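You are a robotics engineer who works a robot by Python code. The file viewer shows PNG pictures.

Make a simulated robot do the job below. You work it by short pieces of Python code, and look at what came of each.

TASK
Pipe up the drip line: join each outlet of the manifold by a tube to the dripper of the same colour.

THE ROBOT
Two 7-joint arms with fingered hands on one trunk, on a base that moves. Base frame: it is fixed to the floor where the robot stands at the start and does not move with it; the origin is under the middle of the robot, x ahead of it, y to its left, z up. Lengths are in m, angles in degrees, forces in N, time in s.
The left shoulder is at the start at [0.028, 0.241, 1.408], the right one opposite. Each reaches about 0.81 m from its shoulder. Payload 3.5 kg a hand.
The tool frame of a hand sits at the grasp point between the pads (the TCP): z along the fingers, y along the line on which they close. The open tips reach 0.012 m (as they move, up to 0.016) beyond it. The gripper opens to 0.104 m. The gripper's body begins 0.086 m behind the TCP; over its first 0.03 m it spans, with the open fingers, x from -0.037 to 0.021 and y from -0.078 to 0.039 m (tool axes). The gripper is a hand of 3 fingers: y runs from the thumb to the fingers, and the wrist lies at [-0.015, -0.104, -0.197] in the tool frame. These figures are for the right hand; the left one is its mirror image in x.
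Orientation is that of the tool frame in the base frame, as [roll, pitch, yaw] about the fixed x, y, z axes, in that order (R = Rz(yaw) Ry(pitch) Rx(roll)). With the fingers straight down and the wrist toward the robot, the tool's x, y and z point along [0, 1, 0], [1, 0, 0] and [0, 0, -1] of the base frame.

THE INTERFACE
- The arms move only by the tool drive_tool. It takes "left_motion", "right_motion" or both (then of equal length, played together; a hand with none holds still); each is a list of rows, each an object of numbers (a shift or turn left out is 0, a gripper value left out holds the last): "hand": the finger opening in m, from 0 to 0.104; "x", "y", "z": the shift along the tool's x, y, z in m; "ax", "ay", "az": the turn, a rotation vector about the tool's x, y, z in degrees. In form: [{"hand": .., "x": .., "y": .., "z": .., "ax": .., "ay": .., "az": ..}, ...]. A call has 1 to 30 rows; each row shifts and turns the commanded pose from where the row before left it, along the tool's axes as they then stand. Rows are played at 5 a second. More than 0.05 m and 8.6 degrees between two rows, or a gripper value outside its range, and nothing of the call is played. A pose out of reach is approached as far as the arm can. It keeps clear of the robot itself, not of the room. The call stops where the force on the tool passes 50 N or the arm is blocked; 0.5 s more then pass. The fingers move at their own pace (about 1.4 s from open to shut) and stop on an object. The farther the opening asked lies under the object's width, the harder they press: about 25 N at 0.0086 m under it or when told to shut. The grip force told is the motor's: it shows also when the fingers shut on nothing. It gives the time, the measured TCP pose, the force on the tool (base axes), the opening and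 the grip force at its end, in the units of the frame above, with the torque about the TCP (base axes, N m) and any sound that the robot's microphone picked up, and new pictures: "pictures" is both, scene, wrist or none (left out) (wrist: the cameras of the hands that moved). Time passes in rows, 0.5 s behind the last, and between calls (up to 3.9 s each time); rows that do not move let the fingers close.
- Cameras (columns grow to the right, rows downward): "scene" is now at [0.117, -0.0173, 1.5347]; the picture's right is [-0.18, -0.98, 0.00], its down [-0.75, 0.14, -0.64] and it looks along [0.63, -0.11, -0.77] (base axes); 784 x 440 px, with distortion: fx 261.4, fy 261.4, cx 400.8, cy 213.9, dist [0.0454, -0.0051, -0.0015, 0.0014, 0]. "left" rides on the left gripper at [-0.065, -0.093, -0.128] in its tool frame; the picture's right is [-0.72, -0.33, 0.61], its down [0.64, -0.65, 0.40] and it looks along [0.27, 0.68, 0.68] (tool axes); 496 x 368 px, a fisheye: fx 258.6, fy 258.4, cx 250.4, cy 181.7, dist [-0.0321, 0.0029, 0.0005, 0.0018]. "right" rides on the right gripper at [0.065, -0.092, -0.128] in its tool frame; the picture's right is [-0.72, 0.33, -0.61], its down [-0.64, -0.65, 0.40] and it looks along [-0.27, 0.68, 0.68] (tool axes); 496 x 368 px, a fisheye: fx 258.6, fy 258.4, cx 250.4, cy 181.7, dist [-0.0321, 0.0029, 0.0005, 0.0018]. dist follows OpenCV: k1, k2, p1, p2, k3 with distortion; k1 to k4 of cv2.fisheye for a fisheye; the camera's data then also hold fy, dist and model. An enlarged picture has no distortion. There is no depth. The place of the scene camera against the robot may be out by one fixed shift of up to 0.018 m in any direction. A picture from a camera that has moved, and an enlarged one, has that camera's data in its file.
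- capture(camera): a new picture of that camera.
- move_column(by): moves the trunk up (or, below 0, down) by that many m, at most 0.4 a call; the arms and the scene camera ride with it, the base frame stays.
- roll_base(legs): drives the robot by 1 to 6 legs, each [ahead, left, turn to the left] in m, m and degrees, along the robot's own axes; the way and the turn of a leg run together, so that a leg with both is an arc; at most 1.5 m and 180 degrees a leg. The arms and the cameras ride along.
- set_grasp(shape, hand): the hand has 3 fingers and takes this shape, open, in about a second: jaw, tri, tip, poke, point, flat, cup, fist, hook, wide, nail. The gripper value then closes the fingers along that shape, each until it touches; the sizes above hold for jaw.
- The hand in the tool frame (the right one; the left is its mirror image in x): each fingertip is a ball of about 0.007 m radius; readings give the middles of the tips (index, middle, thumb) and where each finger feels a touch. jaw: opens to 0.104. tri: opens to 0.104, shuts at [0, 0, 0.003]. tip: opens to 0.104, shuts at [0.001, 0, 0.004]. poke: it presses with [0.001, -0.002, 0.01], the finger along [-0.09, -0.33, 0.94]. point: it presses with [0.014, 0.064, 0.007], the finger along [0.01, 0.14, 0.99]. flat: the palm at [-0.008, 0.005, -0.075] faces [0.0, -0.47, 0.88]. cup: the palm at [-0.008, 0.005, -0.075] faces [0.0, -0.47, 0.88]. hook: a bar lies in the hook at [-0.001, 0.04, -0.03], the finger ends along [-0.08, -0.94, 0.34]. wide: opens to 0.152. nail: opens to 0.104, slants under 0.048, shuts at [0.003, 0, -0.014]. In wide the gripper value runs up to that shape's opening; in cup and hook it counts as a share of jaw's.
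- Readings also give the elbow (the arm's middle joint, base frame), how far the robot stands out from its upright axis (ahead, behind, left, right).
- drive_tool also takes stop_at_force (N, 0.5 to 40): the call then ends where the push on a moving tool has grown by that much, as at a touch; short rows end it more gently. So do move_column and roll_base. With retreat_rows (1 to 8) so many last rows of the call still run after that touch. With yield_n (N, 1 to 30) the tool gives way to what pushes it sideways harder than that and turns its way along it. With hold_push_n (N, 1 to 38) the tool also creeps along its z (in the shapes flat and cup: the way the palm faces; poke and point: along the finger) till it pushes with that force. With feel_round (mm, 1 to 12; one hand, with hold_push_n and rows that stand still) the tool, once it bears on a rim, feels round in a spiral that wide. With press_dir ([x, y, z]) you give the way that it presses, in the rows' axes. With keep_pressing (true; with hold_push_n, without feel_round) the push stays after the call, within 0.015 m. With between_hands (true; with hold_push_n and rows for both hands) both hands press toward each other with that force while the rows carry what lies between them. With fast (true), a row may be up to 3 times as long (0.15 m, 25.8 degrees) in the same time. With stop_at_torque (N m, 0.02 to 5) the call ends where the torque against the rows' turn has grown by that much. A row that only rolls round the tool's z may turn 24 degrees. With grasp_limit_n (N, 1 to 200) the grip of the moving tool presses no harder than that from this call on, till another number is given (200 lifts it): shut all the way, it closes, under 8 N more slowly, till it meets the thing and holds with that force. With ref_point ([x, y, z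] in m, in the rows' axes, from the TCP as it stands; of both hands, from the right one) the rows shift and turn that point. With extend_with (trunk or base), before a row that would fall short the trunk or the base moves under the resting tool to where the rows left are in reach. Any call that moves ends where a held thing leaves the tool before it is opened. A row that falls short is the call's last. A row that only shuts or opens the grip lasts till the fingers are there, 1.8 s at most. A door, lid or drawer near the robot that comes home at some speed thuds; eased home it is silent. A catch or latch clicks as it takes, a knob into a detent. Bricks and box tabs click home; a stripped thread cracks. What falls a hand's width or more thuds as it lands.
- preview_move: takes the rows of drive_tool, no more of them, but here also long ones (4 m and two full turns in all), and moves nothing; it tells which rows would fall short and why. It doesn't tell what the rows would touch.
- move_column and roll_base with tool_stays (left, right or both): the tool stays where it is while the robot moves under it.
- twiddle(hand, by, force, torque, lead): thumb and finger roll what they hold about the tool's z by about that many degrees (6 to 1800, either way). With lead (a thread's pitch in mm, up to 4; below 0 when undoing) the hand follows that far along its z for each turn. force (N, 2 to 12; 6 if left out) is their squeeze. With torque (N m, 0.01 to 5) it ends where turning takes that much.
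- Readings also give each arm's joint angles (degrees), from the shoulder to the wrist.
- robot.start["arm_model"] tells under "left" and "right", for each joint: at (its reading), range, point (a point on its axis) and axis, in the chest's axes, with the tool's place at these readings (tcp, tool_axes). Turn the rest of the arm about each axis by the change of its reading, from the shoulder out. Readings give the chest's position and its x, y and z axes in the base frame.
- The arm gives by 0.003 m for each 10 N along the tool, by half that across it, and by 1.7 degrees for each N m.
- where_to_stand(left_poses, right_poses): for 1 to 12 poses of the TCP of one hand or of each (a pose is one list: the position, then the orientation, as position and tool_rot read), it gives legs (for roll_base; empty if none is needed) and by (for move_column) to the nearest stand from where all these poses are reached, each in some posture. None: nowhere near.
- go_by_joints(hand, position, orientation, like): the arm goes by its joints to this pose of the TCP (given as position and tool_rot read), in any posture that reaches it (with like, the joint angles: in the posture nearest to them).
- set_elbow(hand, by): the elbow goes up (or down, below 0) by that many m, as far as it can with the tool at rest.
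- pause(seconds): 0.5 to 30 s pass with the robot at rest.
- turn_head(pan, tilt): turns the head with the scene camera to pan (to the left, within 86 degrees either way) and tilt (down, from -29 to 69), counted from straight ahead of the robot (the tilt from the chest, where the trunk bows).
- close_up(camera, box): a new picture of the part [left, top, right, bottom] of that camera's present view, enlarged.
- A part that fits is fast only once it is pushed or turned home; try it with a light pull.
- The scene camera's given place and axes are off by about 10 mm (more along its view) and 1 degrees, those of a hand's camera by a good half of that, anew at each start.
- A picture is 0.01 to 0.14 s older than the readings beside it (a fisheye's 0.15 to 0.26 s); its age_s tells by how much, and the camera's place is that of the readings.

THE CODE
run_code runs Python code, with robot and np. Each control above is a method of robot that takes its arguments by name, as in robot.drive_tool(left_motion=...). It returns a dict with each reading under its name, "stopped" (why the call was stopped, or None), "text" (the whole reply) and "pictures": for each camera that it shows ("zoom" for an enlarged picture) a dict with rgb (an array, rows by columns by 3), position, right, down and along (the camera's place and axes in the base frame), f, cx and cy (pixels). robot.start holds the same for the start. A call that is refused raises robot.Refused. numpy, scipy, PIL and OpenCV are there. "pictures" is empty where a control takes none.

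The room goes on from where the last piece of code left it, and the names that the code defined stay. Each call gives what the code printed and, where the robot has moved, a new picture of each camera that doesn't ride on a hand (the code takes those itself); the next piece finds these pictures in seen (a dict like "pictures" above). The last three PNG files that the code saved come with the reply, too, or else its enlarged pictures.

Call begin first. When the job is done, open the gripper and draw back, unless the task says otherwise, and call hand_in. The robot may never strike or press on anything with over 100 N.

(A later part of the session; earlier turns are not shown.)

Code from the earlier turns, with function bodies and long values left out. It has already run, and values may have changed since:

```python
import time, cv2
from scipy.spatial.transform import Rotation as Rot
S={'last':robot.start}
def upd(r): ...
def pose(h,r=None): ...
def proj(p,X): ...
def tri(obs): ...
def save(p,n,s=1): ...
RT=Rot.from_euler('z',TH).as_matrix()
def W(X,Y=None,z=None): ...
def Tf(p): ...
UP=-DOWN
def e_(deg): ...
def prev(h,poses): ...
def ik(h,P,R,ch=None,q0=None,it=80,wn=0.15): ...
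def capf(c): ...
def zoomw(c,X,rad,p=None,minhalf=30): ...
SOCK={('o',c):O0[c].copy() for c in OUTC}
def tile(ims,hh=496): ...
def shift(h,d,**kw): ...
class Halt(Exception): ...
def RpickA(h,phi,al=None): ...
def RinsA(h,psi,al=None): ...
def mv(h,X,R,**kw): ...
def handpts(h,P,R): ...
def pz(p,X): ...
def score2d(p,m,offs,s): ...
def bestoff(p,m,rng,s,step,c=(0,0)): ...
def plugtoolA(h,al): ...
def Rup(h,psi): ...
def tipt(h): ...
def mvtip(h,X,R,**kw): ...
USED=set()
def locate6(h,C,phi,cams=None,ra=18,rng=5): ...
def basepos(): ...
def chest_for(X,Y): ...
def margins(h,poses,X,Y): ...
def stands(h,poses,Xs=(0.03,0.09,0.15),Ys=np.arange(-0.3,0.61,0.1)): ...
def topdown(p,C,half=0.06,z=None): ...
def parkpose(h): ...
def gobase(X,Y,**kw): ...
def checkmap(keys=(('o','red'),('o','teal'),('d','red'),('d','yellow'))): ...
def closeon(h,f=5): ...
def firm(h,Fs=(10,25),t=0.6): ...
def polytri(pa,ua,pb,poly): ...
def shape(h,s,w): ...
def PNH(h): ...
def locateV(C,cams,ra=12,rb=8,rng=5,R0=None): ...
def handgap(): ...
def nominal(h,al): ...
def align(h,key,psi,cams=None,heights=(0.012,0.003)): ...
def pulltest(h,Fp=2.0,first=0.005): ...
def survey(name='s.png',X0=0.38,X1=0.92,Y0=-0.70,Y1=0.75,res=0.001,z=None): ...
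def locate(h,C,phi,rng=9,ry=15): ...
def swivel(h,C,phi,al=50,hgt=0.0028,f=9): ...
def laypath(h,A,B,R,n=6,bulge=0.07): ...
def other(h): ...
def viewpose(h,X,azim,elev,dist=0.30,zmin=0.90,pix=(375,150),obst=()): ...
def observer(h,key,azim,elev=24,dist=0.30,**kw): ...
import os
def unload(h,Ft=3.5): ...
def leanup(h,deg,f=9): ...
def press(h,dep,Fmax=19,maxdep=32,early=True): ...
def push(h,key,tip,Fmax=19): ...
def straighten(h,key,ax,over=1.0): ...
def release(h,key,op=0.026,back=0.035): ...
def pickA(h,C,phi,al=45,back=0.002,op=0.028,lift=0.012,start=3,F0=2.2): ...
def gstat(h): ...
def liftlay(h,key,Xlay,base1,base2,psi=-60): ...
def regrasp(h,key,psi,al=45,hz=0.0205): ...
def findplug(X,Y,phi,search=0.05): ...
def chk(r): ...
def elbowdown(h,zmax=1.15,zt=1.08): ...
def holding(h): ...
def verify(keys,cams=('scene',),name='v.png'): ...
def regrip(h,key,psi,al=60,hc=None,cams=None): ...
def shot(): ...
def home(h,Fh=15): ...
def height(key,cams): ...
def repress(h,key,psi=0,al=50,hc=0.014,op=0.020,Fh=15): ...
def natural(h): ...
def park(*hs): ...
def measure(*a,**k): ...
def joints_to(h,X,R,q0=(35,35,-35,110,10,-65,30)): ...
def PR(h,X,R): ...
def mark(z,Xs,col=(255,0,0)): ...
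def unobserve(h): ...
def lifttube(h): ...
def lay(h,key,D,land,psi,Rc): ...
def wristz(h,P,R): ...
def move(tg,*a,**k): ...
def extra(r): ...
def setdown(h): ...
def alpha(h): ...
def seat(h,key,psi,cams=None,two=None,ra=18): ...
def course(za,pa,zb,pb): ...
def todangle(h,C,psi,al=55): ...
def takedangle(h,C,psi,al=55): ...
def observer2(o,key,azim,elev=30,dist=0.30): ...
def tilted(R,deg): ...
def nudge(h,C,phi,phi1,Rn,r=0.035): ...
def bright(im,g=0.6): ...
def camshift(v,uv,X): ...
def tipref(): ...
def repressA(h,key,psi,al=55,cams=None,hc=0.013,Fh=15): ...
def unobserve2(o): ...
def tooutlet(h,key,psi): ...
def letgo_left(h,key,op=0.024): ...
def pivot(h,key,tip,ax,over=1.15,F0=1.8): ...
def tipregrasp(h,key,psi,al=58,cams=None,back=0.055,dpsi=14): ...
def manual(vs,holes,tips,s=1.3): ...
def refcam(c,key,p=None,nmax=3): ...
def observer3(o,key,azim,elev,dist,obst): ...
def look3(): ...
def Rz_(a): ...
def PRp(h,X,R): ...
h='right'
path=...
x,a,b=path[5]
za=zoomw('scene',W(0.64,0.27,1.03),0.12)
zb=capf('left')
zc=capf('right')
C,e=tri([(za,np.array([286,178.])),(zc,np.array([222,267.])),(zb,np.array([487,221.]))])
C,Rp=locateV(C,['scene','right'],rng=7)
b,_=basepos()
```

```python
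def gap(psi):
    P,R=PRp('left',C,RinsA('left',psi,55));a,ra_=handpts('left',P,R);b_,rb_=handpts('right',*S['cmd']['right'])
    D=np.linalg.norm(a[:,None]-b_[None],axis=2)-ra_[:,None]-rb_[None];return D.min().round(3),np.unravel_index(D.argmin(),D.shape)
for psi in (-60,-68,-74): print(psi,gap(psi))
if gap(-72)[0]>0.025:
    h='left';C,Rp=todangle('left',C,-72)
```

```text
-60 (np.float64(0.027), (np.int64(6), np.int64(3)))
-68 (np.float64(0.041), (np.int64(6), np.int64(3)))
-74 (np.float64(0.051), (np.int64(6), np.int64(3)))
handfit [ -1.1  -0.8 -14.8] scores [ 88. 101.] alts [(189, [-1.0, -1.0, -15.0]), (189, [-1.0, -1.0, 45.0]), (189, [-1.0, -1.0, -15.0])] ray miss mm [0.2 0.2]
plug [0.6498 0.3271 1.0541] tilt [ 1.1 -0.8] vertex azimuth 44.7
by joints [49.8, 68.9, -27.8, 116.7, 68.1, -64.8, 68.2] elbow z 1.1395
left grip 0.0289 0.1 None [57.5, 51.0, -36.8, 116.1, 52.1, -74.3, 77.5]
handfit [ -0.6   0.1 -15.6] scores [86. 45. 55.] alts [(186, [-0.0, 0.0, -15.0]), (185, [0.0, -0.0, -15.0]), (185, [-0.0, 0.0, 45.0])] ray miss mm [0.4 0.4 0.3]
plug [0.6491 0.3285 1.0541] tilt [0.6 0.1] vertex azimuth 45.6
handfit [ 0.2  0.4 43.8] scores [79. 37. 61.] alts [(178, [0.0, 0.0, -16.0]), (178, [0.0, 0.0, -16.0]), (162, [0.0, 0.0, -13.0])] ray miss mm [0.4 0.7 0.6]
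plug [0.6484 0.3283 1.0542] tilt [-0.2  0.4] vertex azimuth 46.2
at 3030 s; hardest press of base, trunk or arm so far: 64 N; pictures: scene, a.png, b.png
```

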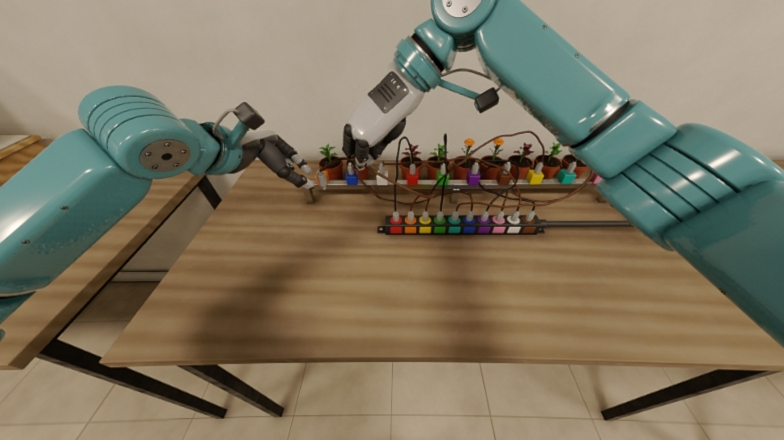

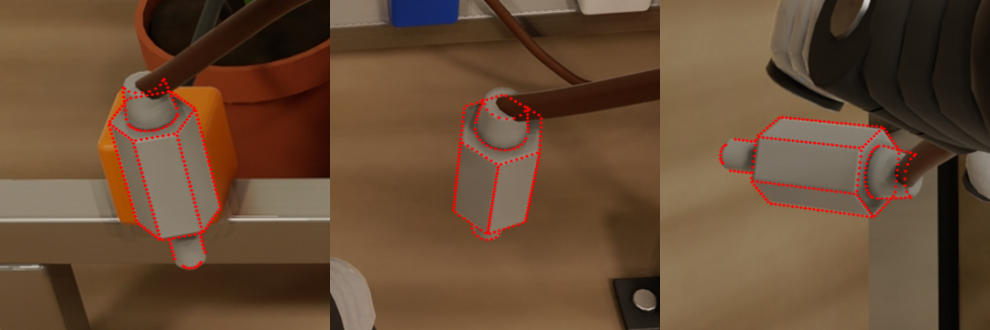

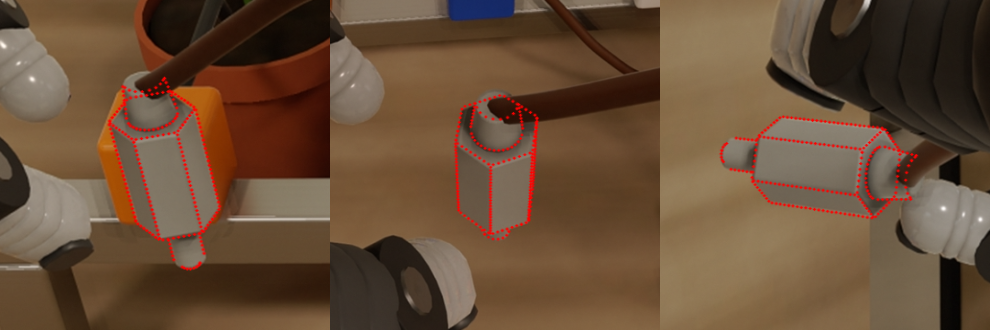

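```python
takedangle('left',C+UP*0.001,-73)
gstat('left')
save(tile([zoomw('scene',C,0.15)['rgb'],capf('left')['rgb'],capf('right')['rgb']],368),'a.png')
```

```text
closed 0.006 6.2 [ 0.22 -0.15  0.17] [[-0.001, 0.0103, 0.0048], [0.008, -0.0036, -0.0539], [0.0, -0.0151, 0.0027]] [[-0.0002, 0.0044, 0.0041], None, [-0.0004, -0.0091, 0.0038]]
  firm 25 0.0049 24.7 [[-0.0004, 0.0048, 0.0029], None, [0.0005, -0.0085, 0.0025]]
left grip 0.0043 25.6 [[-0.0013, 0.0053, 0.0037], None, [-0.0003, -0.0092, 0.0025]] [59.7, 43.7, -40.4, 113.7, 46.9, -76.2, 79.2]
at 3039 s; hardest press of base, trunk or arm so far: 64 N; pictures: scene, a.png
```

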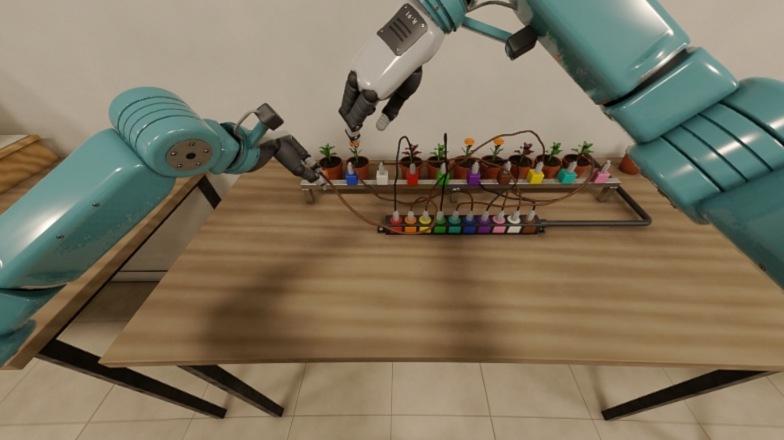

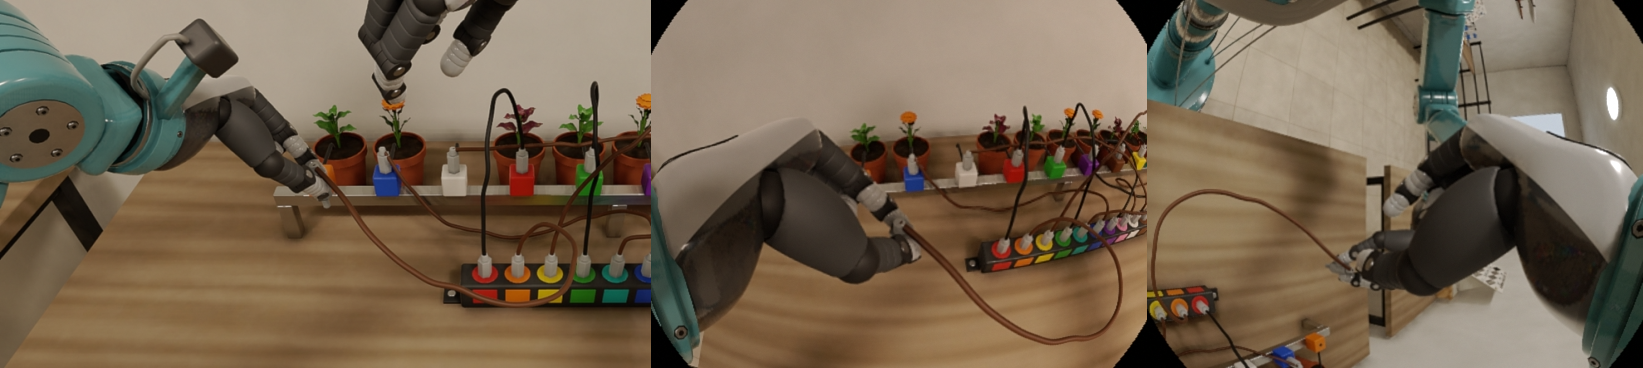

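```python
h='left';key=('d','orange');psi=-55
mv('right',W(0.55,0.10,1.17),RpickA('right',-15,20),step=0.02,astep=6,stop_at_force=4)
gobase(0.145,0.22,tool_stays='left')
mvtip(h,W(0.76,0.37,1.02),Rup(h,-65),step=0.015,astep=4,stop_at_force=3)
mvtip(h,SOCK[key]+[0,0,0.04],Rup(h,psi),step=0.012,astep=4,hold=2,stop_at_force=3);gstat(h);print(S['last']['left_fingertips'] if 'last' in S else '')
OB=[W(x,y,z) for x in (0.72,0.76,0.80,0.84) for y in np.arange(-0.2,0.21,0.04) for z in (0.95,1.0,1.05,1.09)]
for azim in (-102,-115,-130,-145):
  for elev in (15,28):
    for dist in (0.30,0.40):
      try:
        P,R=viewpose('right',SOCK[key]+[0,0,0.02],azim,elev,dist,obst=OB);print('  ',azim,elev,dist)
      except Halt as e: pass
save(tile([zoomw('scene',W(0.76,0.3,0.93),0.15)['rgb'],capf('left')['rgb']],440),'a.png')
```

```text
base (array([0.1499, 0.2207]), 0.09999999999999964) None ['left_touch: [[-0.0007, 0.0046, 0.0043], -, [0.0003, -0.0092, 0.0029]]']
left grip 0.0043 25.0 [[-0.0012, 0.0051, 0.0036], None, [-0.0002, -0.009, 0.0038]] [63.8, 26.4, -45.4, 79.1, 27.8, -66.6, 83.2]
[[-0.0007, 0.0091, 0.0053], [0.0084, -0.0013, -0.0585], [0.0011, -0.0126, 0.0036]]
view [0.72  0.326 1.052] margin 45
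   -130 15 0.3
view [0.674 0.242 1.088] margin 24
   -130 15 0.4
view [0.745 0.233 1.137] margin 40
   -130 28 0.4
view [0.681 0.231 1.083] margin 20
   -145 15 0.4
view [0.715 0.24  1.124] margin 31
   -145 28 0.4
at 3058 s; hardest press of base, trunk or arm so far: 64 N; pictures: scene, a.png
```

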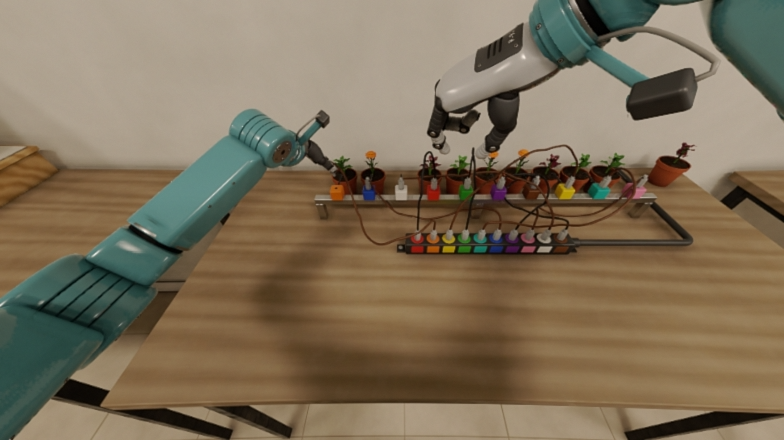

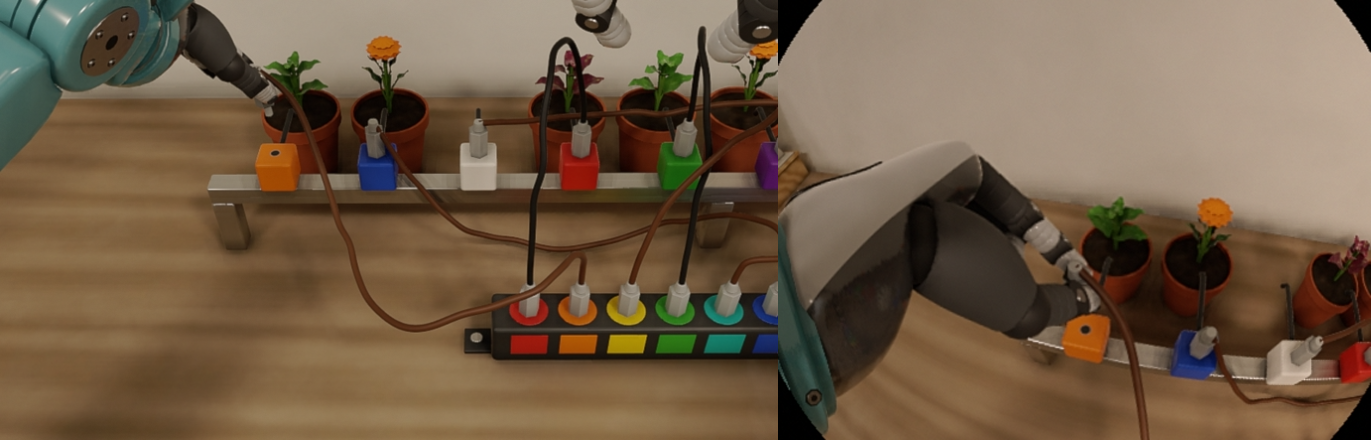

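```python
mv('right',W(0.53,0.17,1.15),RpickA('right',-10,20),step=0.02,stop_at_force=4)
observer3('right',key,-130,15,0.39,OB)
mvtip(h,SOCK[key]+[0,0,0.03],Rup(h,psi),step=0.015,astep=5,hold=2,stop_at_force=5)
measure(h,key,['right','scene'],ra=8,rolls=(-15,0,15));print(alpha(h))
save(tile(S['ovs'],400),'a.png')
```

```text
view [0.68  0.25  1.085] margin 26
Traceback (most recent call last):
  File "code246", line 2, in <module>
    observer3('right',key,-130,15,0.39,OB)
    ~~~~~~~~~^^^^^^^^^^^^^^^^^^^^^^^^^^^^^
  File "code220", line 4, in observer3
    P0=P+RT@np.array([-0.10,-0.04*SG[o],0.06]);joints_to(o,P0+R@PNH(o),R,q0=[35,45,-35,100,40,-50,20.])
                                               ~~~~~~~~~^^^^^^^^^^^^^^^^^^^^^^^^^^^^^^^^^^^^^^^^^^^^^^^
  File "code91", line 6, in joints_to
    qn,e,m,el=ik(h,P,R,q0=list(q0));r=upd(robot.go_by_joints(hand=h,position=[float(x) for x in P],orientation=[float(x) for x in eul(R)],like=[float(x) for x in qn]));S['cmd'][h]=(P,R);blend(h,(P,R),0.5);print('by joints',r[h+'_joint angles'],'elbow z',r[h+'_elbow'][2]);return chk(r)
                                          ~~~~~~~~~~~~~~~~~~^^^^^^^^^^^^^^^^^^^^^^^^^^^^^^^^^^^^^^^^^^^^^^^^^^^^^^^^^^^^^^^^^^^^^^^^^^^^^^^^^^^^^^^^^^^^^^^^^^^^^^^^^^
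Refused: it found no way there; nothing moved
at 3065 s; hardest press of base, trunk or arm so far: 64 N; pictures: scene
```

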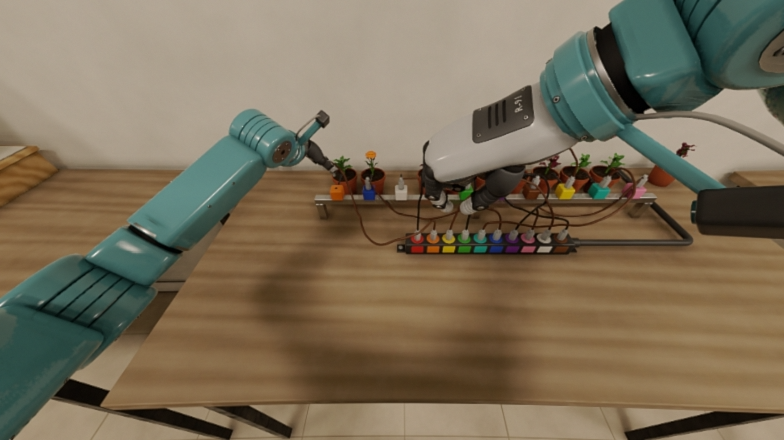

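```python
o='right';Pv,Rv=viewpose(o,SOCK[key]+[0,0,0.02],-130,15,0.39,obst=OB)
print(np.c_[Tf(handpts(o,Pv,Rv)[0])].round(3));print(np.degrees(Rot.from_matrix(S['cmd'][o][1].T@Rv).magnitude()))
for d in ([-0.08,-0.06,0.05],[-0.06,-0.10,0.06],[-0.05,-0.04,0.04]):
    print(d,prev(o,[(Pv+RT@np.array(d),Rv),(Pv,Rv)])[:260])
print(ik(o,Pv,Rv,q0=[35,45,-35,100,40,-50,20.]))
```

```text
view [0.68  0.25  1.085] margin 26
[[0.68  0.25  1.085]
 [0.652 0.269 1.075]
 [0.672 0.216 1.093]
 [0.596 0.217 1.084]
 [0.568 0.148 1.108]
 [0.53  0.088 1.118]
 [0.598 0.1   1.043]]
85.46472208571713
[-0.08, -0.06, 0.05] right hand would fall short: row 1 (row 1: joint 4 at its end (1 is at the shoulder); short by 0.037 m and 43.0 degrees; another posture of the arm reaches the last pose; with extend_with the robot looks for a place from which the rows are in reach)
right fing
[-0.06, -0.1, 0.06] every row is in reach
right fingertips at the last pose, as now bent (base frame): [[0.734, -0.034, 1.082], [0.688, -0.06, 1.093], [0.739, -0.056, 1.09]]
[-0.05, -0.04, 0.04] every row is in reach
right fingertips at the last pose, as now bent (base frame): [[0.734, -0.034, 1.082], [0.688, -0.06, 1.093], [0.739, -0.056, 1.09]]
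(array([ 67.1442,  36.6851, -74.4414, 117.8902,  16.0659, -24.5339, -55.5667]), np.float64(3.662265443164951e-16), np.float64(26.109782805167626), array([ 0.4496, -0.4471,  1.0901]))
at 3065 s; hardest press of base, trunk or arm so far: 64 N; pictures: scene
```

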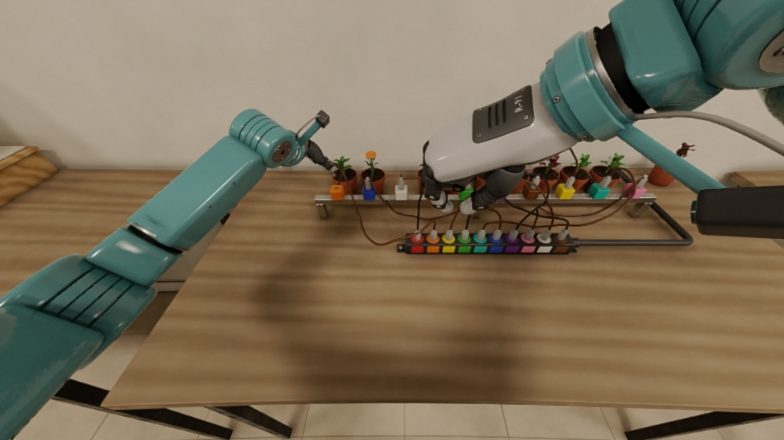

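```python
chk(move({o:(Pv+RT@np.array([-0.05,-0.04,0.04]),Rv)},step=0.015,astep=5,quiet=True,stop_at_force=4))
r=chk(move({o:(Pv,Rv)},step=0.015,hold=3,quiet=True,stop_at_force=3));print(r['right_joint angles'])
mvtip(h,SOCK[key]+[0,0,0.03],Rup(h,psi),step=0.015,astep=5,hold=2,stop_at_force=5)
measure(h,key,['right','scene'],ra=8,rolls=(-15,0,15));print(alpha(h))
save(tile(S['ovs'],400),'a.png')
```

```text
[69.4, 36.6, -76.8, 117.4, 13.8, -24.1, -52.0]
[-3.1 -0.7  6.9] scores [35. 26.]  in tool [ 2.3 -2.8  6.2] alpha 57.3 tilt deg [-0.6 -3.3] tip-socket mm [-0.3 -2.1 28.5]
57.28650569378075
at 3075 s; hardest press of base, trunk or arm so far: 64 N; pictures: scene, a.png
```

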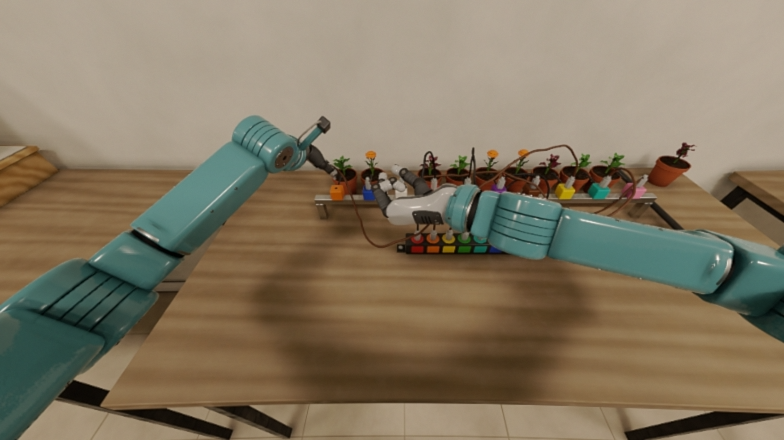

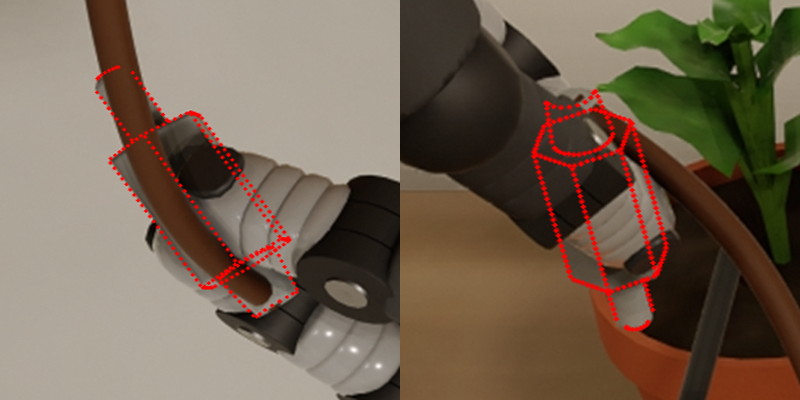

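```python
T0=SOCK[key]+[0,0,0.02];Rq=Rz_(17)
P2=T0+Rq@(Pv-T0)+UP*0.085;R2=Rq@Rv
print(Tf(handpts(o,P2,R2)[0]).round(3));t=prev(o,[(Pv+UP*0.085,Rv),(P2,R2)]);print(t[:200])
if 'every row' in t:
    chk(move({o:(Pv+UP*0.085,Rv)},step=0.015,quiet=True,stop_at_force=3));r=chk(move({o:(P2,R2)},step=0.015,astep=4,hold=3,quiet=True,stop_at_force=3));print(r['right_joint angles'])
    measure(h,key,['right','scene'],ra=8,rolls=(-15,0,15));print(alpha(h))
    save(tile(S['ovs'],400),'a.png')
```

```text
[[0.731 0.208 1.17 ]
 [0.698 0.218 1.16 ]
 [0.733 0.173 1.178]
 [0.66  0.152 1.169]
 [0.653 0.078 1.193]
 [0.635 0.009 1.203]
 [0.696 0.041 1.128]]
every row is in reach
right fingertips at the last pose, as now bent (base frame): [[0.777, -0.084, 1.166], [0.74, -0.122, 1.176], [0.788, -0.105, 1.174]]
[117.1, 38.2, -120.4, 97.2, 40.6, 24.0, -48.5]
[ 1.   1.  -7.8] scores [65. 25.]  in tool [ 2.1 -3.8  5.5] alpha 57.2 tilt deg [ 0.5 -2.4] tip-socket mm [-0.3 -1.9 29.1]
57.1977314602093
at 3082 s; hardest press of base, trunk or arm so far: 64 N; pictures: scene, a.png
```

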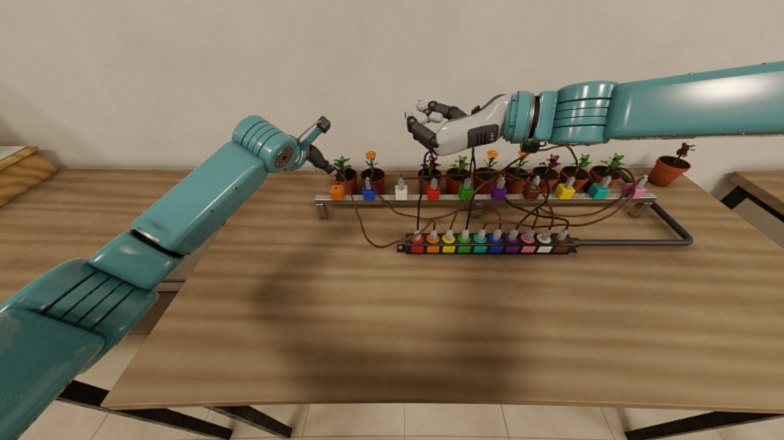

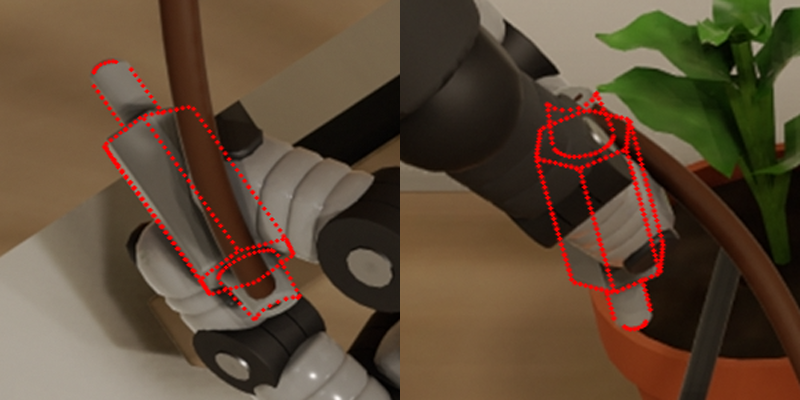

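```python
tip,ax=align(h,key,psi,['right','scene']);os.remove('c.png');off=tip-SOCK[key];print((off*1000).round(1),np.degrees(np.arccos(-ax[2])),alpha(h))
save(tile(S['ovs'],400),'a.png');gstat(h)
```

```text
[ 0.3  0.4 -0.4] scores [58. 20.]  in tool [ 2.4 -4.   4.5] alpha 57.2 tilt deg [0.4 0.4] tip-socket mm [ 2.9 -0.  10.5]
[-1.1 -1.1 -1. ] scores [58. 19.]  in tool [ 1.8 -3.7  6.6] alpha 57.6 tilt deg [-0.5 -0.9] tip-socket mm [ 0.9 -0.4  3.2]
[ 0.9 -0.5  3.2] 1.0527931390622938 57.615813693118575
left grip 0.0043 25.2 [[-0.0012, 0.0047, 0.0038], None, [-0.0002, -0.009, 0.0027]] [61.7, 25.5, -46.8, 76.3, 25.5, -63.2, 81.9]
at 3084 s; hardest press of base, trunk or arm so far: 64 N; pictures: scene, a.png
```

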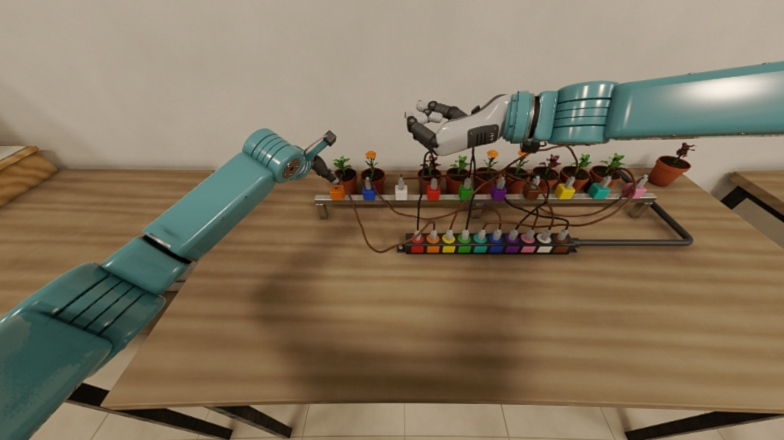

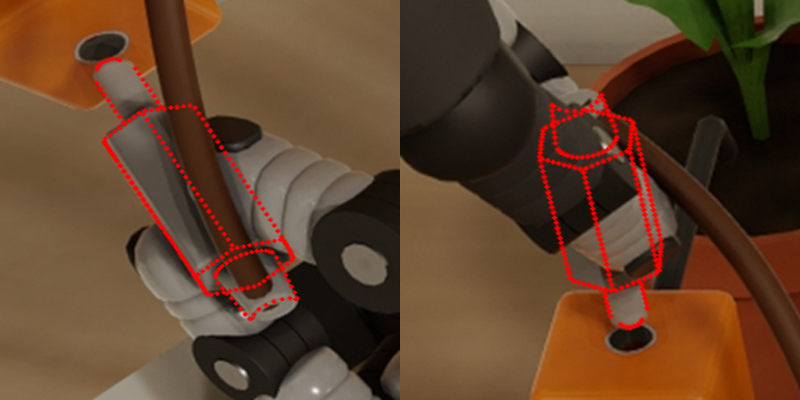

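```python
d=(SOCK[key]-tip)*0.6;chk(shift(h,[d[0],d[1],0],hold=2,quiet=True,k=0))
sn=press(h,-off[2]*1000,Fmax=17);print(sn)
if sn: home(h,14)
save(tile([zoomw('right',SOCK[key]+[0,0,0.015],0.04)['rgb'],zoomw('scene',SOCK[key]+[0,0,0.015],0.05)['rgb']],400),'a.png')
```

```text
-1:0.4(0,0) 1:-0.0(-0,0) 3:1.0(0,0) 5:2.6(-0,-0) 7:3.9(1,0) 9:4.3(1,0) 11:6.9(0,1) 12:8.2(-0,0) 14:9.3(-0,1) 15:10.1(-1,0) 17:8.0(-0,0) SNAP grip 24.9
True
home at 14.39
at 3095 s; hardest press of base, trunk or arm so far: 64 N; pictures: scene, a.png
```

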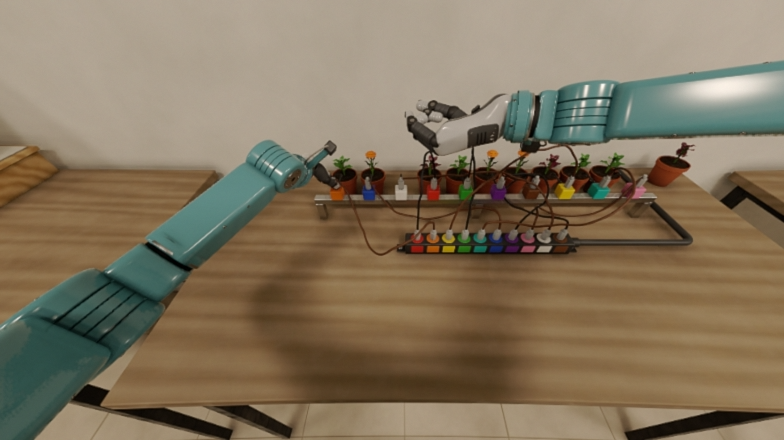

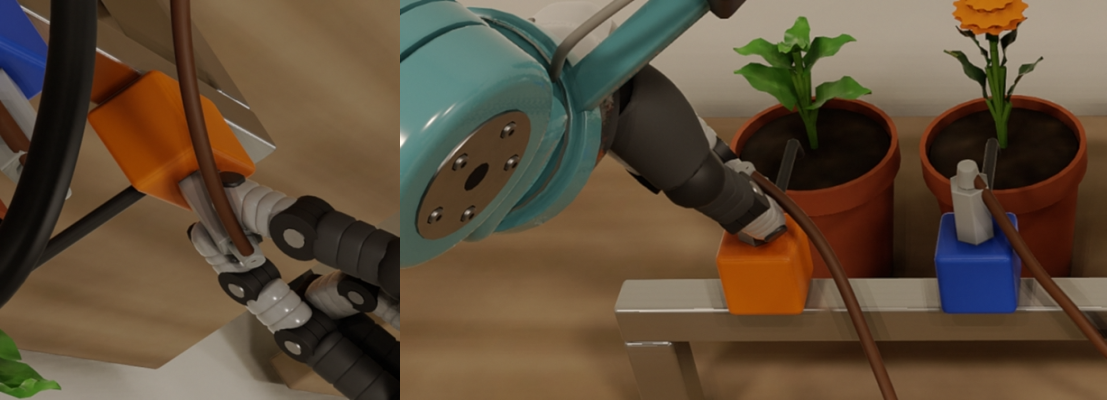

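```python
unload(h,3.5);USED.add(key);upd(robot.drive_tool(left_motion=[{'hand':0.018}],grasp_limit_n=5))
chk(shift(h,e_(118)*0.03+UP*0.010,step=0.007,quiet=True,stop_at_force=2))
chk(shift(h,e_(118)*0.05+UP*0.03,step=0.012,quiet=True,stop_at_force=2))
chk(shift(h,e_(150)*0.06+UP*0.06,step=0.02,hold=2,quiet=True,stop_at_force=3))
verify([('d','orange'),('d','blue'),('d','white'),('o','orange')],['scene'])
print(height(key,['scene','right']))
```

```text
unloaded [ 0.7839 -0.104   3.07  ] [[-0.0019, 0.0053, 0.0046], None, [0.0001, -0.0093, 0.0029]]
('d', 'orange') centre height 12; ('d', 'blue') centre height 11; ('d', 'white') centre height 11; ('o', 'orange') centre height 12; 
('d', 'orange') centre height [('scene', 12.2, True), ('right', 11.6, True)]
[('scene', 12.2, True), ('right', 11.6, True)]
at 3107 s; hardest press of base, trunk or arm so far: 64 N; pictures: scene, v.png
```

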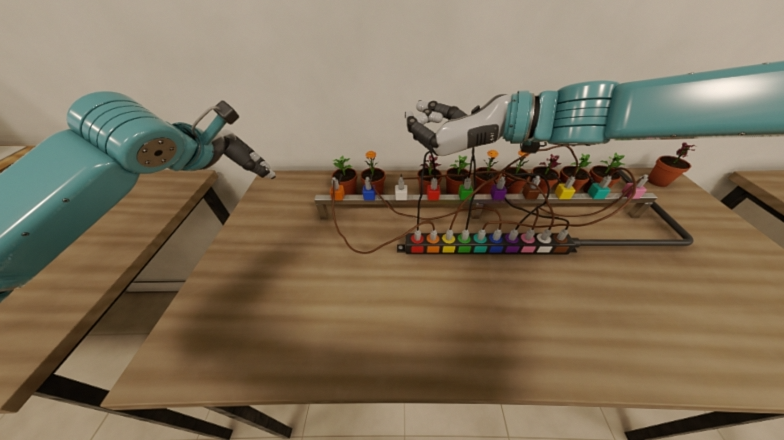

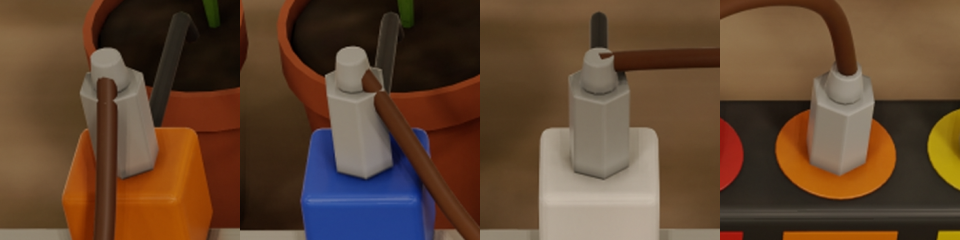

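```python
chk(move({o:(Pv+UP*0.085,Rv)},step=0.015,astep=4,quiet=True,stop_at_force=3))
chk(move({o:(Pv+RT@np.array([-0.05,-0.16,0.085]),Rv)},step=0.02,quiet=True,stop_at_force=3))
mv('left',W(0.62,0.56,1.09),S['cmd']['left'][1],step=0.02,stop_at_force=4)
gobase(0.02,0.02)
for hh,q0 in (('right',[0,65,30,125,70,-78,55]),):
    X,Rk=parkpose(hh);joints_to(hh,X+UP*0.05,Rk,q0=q0)
print(Tf(pose('left')[0]),Tf(pose('right')[0]))
```

```text
base (array([0.0187, 0.0255]), -0.10000000000000053) None []
by joints [2.7, 75.8, 32.1, 125.4, 78.7, -79.5, 57.5] elbow z 1.1528
[0.4923 0.3622 1.0911] [ 0.4484 -0.3574  1.1219]
at 3130 s; hardest press of base, trunk or arm so far: 64 N; pictures: scene
```

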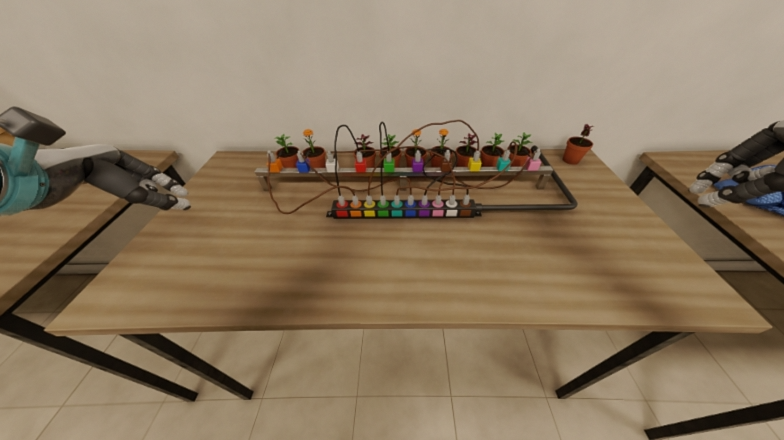

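```python
gobase(0.14,0.02)
oc=['red','orange','yellow','green','teal','blue','purple','pink','white','brown'];dc=['orange','blue','white','red','green','purple','brown','yellow','teal','pink']
verify([('o',c) for c in oc],['scene'],'v1.png');verify([('d',c) for c in dc],['scene'],'v2.png')
from PIL import Image
def two(n):
    im=np.array(Image.open(n).convert('RGB'));w=im.shape[1]//2;return np.vstack([im[:,:w],im[:,w:2*w]])
a,b=two('v1.png'),two('v2.png');os.remove('v1.png');os.remove('v2.png');save(a,'a.png');save(b,'b.png')
save(zoomw('scene',W(0.79,0.02,0.92),0.22),'c.png')
```

```text
base (array([0.136 , 0.0195]), -0.10000000000000053) None []
('o', 'red') centre height 13; ('o', 'orange') centre height 12; ('o', 'yellow') centre height 12; ('o', 'green') centre height 13; ('o', 'teal') centre height 13; ('o', 'blue') centre height 14; ('o', 'purple') centre height 13; ('o', 'pink') centre height 13; ('o', 'white') centre height 11; ('o', 'brown') centre height 12; 
('d', 'orange') centre height 11; ('d', 'blue') centre height 12; ('d', 'white') centre height 11; ('d', 'red') centre height 12; ('d', 'green') centre height 12; ('d', 'purple') centre height 11; ('d', 'brown') centre height 12; ('d', 'yellow') centre height 13; ('d', 'teal') centre height 13; ('d', 'pink') centre height 11;
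at 3131 s; hardest press of base, trunk or arm so far: 64 N; pictures: scene, a.png, b.png, c.png
```

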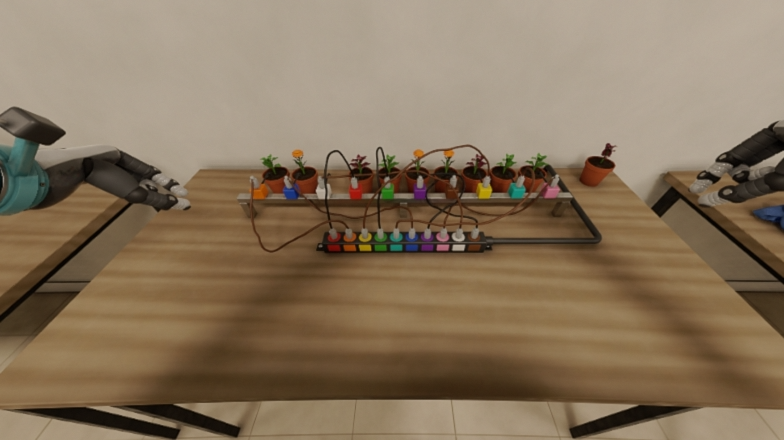

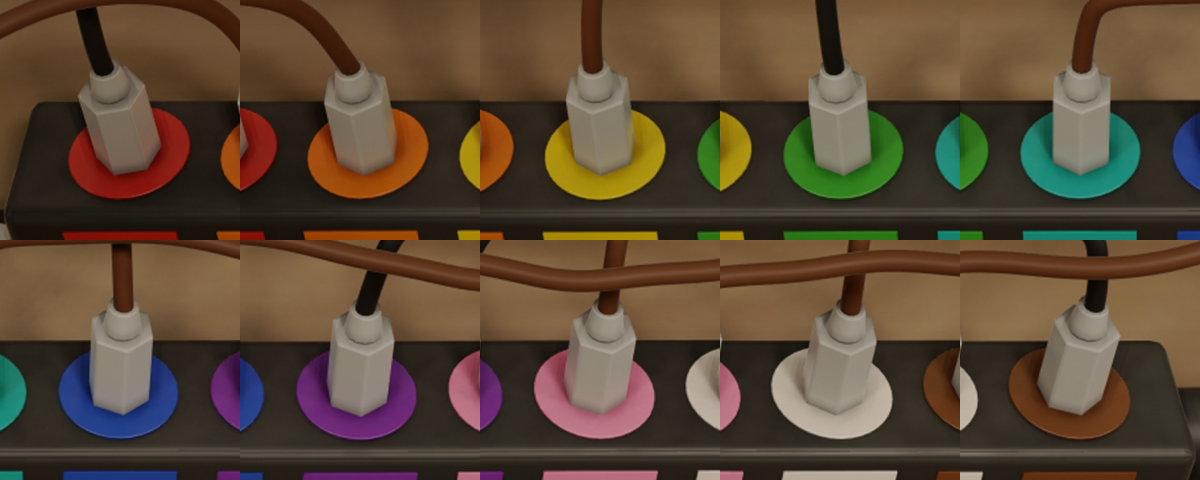

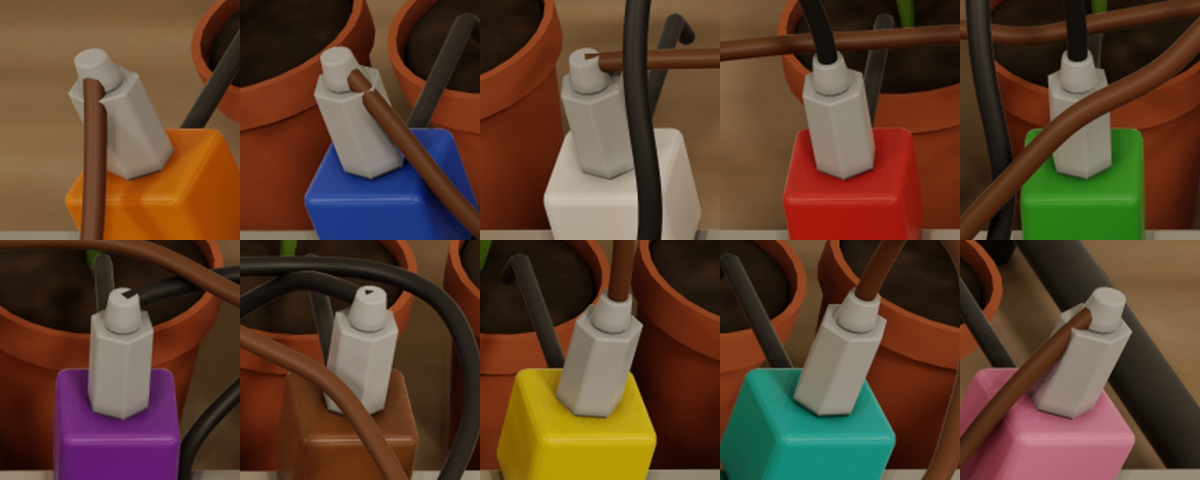

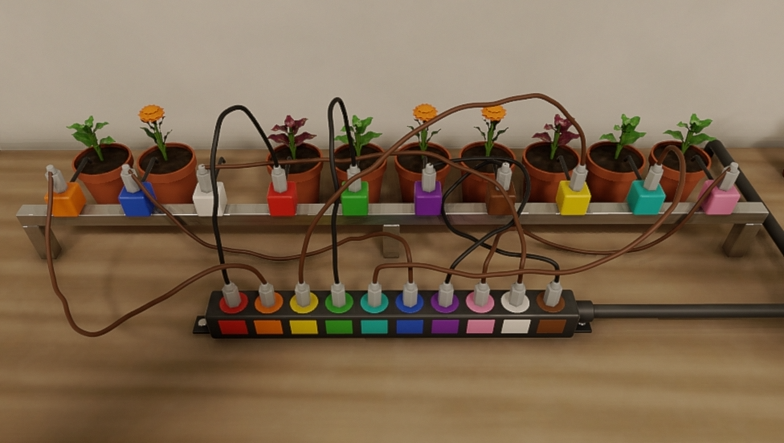

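```python
for c in oc: height(('o',c),['scene'])
for c in dc: height(('d',c),['scene'])
p0=robot.start['pictures']['scene'];im=p0['rgb'];print(im.shape)
save(cv2.resize(im,None,fx=2,fy=2,interpolation=cv2.INTER_CUBIC),'a.png')
```

```text
('o', 'red') centre height [('scene', 12.1, False)]
('o', 'orange') centre height [('scene', 12.1, False)]
('o', 'yellow') centre height [('scene', 12.5, False)]
('o', 'green') centre height [('scene', 12.1, False)]
('o', 'teal') centre height [('scene', 12.1, False)]
('o', 'blue') centre height [('scene', 12.3, False)]
('o', 'purple') centre height [('scene', 12.1, False)]
('o', 'pink') centre height [('scene', 12.1, False)]
('o', 'white') centre height [('scene', 10.1, False)]
('o', 'brown') centre height [('scene', 12.2, False)]
('d', 'orange') centre height [('scene', 11.7, False)]
('d', 'blue') centre height [('scene', 11.9, False)]
('d', 'white') centre height [('scene', 11.2, False)]
('d', 'red') centre height [('scene', 11.9, False)]
('d', 'green') centre height [('scene', 12.0, False)]
('d', 'purple') centre height [('scene', 11.7, False)]
('d', 'brown') centre height [('scene', 12.2, False)]
('d', 'yellow') centre height [('scene', 12.0, False)]
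('d', 'teal') centre height [('scene', 12.2, False)]
('d', 'pink') centre height [('scene', 12.0, False)]
(440, 784, 3)
at 3131 s; hardest press of base, trunk or arm so far: 64 N; pictures: a.png
```

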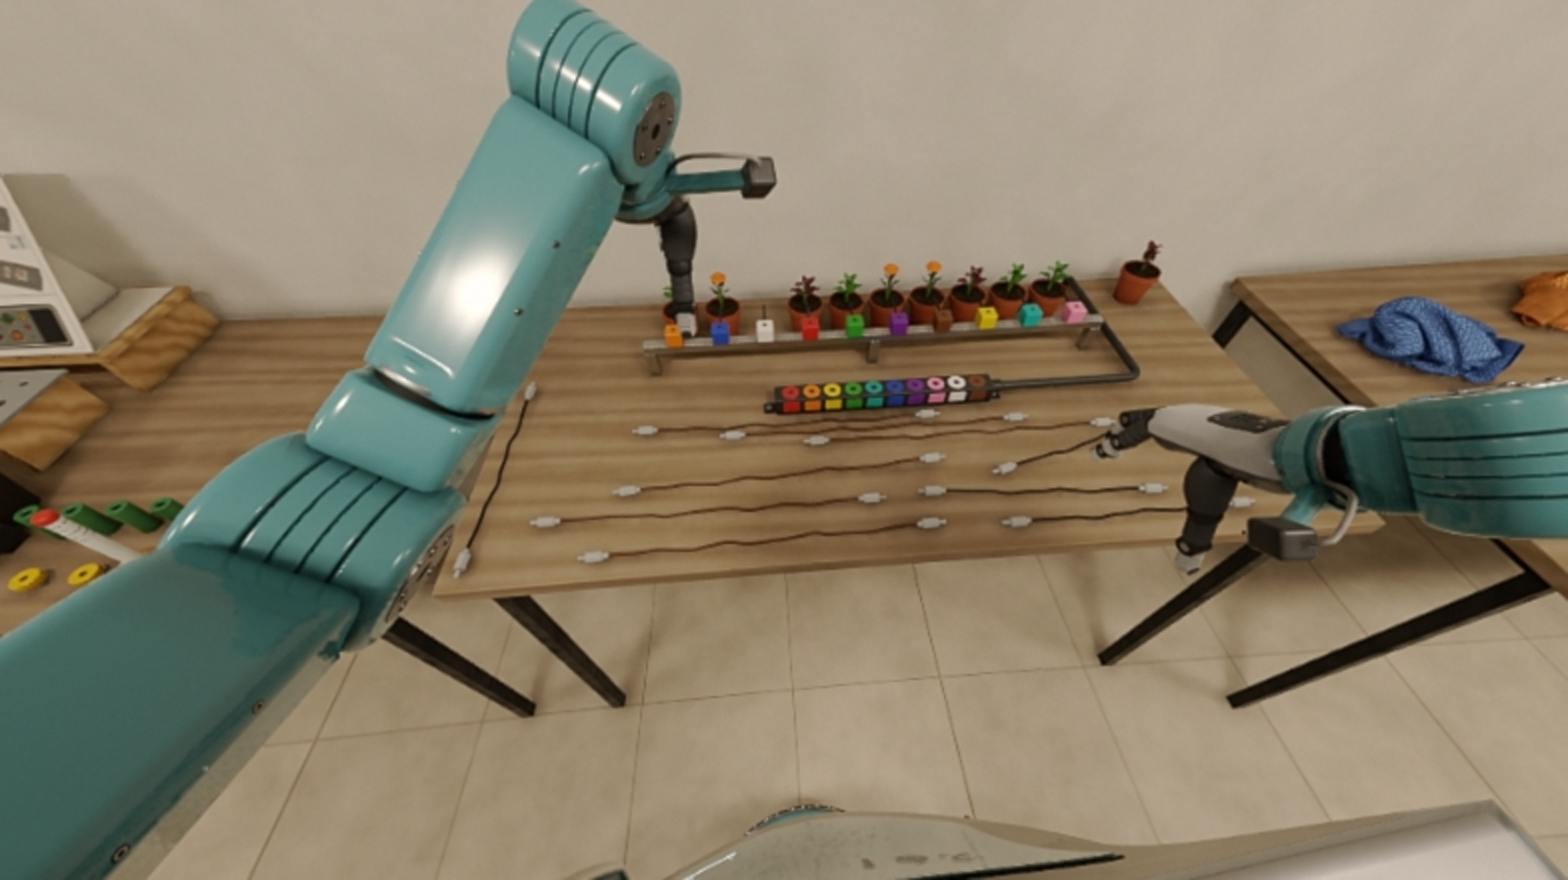

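```python
gobase(0.0,0.02)
OB=[W(x,y,z) for x in (0.68,0.72,0.76,0.80,0.84) for y in np.arange(-0.3,0.42,0.04) for z in (0.9,0.95,1.0,1.05,1.09)]
T0=W(0.726,-0.03,0.87);cands=[]
for azim in (180,-165,-150):
  for elev in (14,20):
    for dist in (0.30,0.36):
      try:
        P,R=viewpose('right',T0,azim,elev,dist,zmin=0.90,obst=OB);t=prev('right',[(P+UP*0.08,R),(P,R)]);print('  ',azim,elev,dist,t[:60],round(wristz('right',P,R),3));cands.append((azim,elev,dist,P,R))
      except Halt as e: pass
```

```text
base (array([0.0038, 0.0173]), 0.0) None []
view [ 0.592 -0.037  0.99 ] margin 36
   180 14 0.3 every row is in reach
right fingertips at the last pose, as  1.026
view [0.529 0.024 0.986] margin 33
   180 14 0.36 every row is in reach
right fingertips at the last pose, as  1.012
view [ 0.601 -0.074  0.992] margin 38
   180 20 0.3 every row is in reach
right fingertips at the last pose, as  1.062
view [ 0.548 -0.01   1.022] margin 32
   180 20 0.36 every row is in reach
right fingertips at the last pose, as  1.075
view [ 0.606 -0.119  0.97 ] margin 34
   -165 14 0.3 every row is in reach
right fingertips at the last pose, as  1.022
view [ 0.55  -0.134  0.985] margin 20
   -165 14 0.36 every row is in reach
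right fingertips at the last pose, as  1.036
view [ 0.612 -0.141  0.954] margin 35
   -165 20 0.3 every row is in reach
right fingertips at the last pose, as  1.04
view [ 0.558 -0.156  0.975] margin 20
   -165 20 0.36 every row is in reach
right fingertips at the last pose, as  1.061
view [ 0.63  -0.138  0.977] margin 41
   -150 14 0.3 every row is in reach
right fingertips at the last pose, as  1.025
view [ 0.583 -0.21   0.919] margin 39
   -150 14 0.36 every row is in reach
right fingertips at the last pose, as  0.993
view [ 0.622 -0.091  1.004] margin 37
   -150 20 0.3 every row is in reach
right fingertips at the last pose, as  1.061
view [ 0.581 -0.207  0.924] margin 37
   -150 20 0.36 every row is in reach
right fingertips at the last pose, as  1.022
at 3133 s; hardest press of base, trunk or arm so far: 64 N; pictures: scene
```

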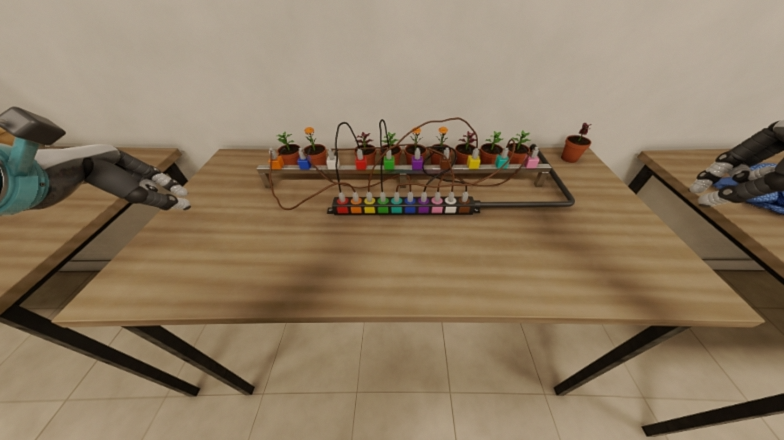

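```python
_,_,_,Pv,Rv=cands[0];print(Tf(handpts('right',Pv,Rv)[0]).round(3))
chk(move({'right':(Pv+UP*0.08+RT@np.array([-0.03,-0.05,0]),Rv)},step=0.02,astep=6,quiet=True,stop_at_force=4))
r=chk(move({'right':(Pv,Rv)},step=0.015,hold=3,quiet=True,stop_at_force=3));print(r['right_joint angles'],r['right_elbow'])
def feet(keys,cam='right',rad=0.02):
    ims=[]
    for k in keys:
        z=zoomw(cam,SOCK[k]+[0,0,0.008],0.03,minhalf=16)
        if z is None: ims.append(np.zeros((240,240,3),np.uint8));continue
        u=proj(z,SOCK[k]+[0,0,0.008]);v=proj(z,SOCK[k]+[0,0,0.008+rad])-u;s=120/np.linalg.norm(v)
        ang=np.degrees(np.arctan2(v[0],-v[1]));M=cv2.getRotationMatrix2D((float(u[0]),float(u[1])),ang,s);M[:,2]+=np.array([120,120])-u
        im=cv2.warpAffine(z['rgb'],M,(240,240),flags=cv2.INTER_CUBIC);ims.append(np.clip(im*1.3,0,255).astype(np.uint8))
    n=(len(ims)+1)//2
    while len(ims)<2*n: ims.append(np.zeros((240,240,3),np.uint8))
    return np.vstack([np.hstack(ims[:n]),np.hstack(ims[n:])])
save(feet([('o',c) for c in oc]),'a.png');save(feet([('d',c) for c in dc]),'b.png');save(capf('right'),'c.png')
```

```text
[[ 0.592 -0.037  0.99 ]
 [ 0.592 -0.002  0.996]
 [ 0.558 -0.051  0.991]
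 [ 0.518  0.012  1.009]
 [ 0.444 -0.012  1.021]
 [ 0.372 -0.016  1.026]
 [ 0.424 -0.028  0.939]]
[64.3, 18.2, -88.9, 101.4, -28.5, -81.0, 11.3] [0.3166, -0.5477, 1.0507]
at 3151 s; hardest press of base, trunk or arm so far: 64 N; pictures: scene, a.png, b.png, c.png
```

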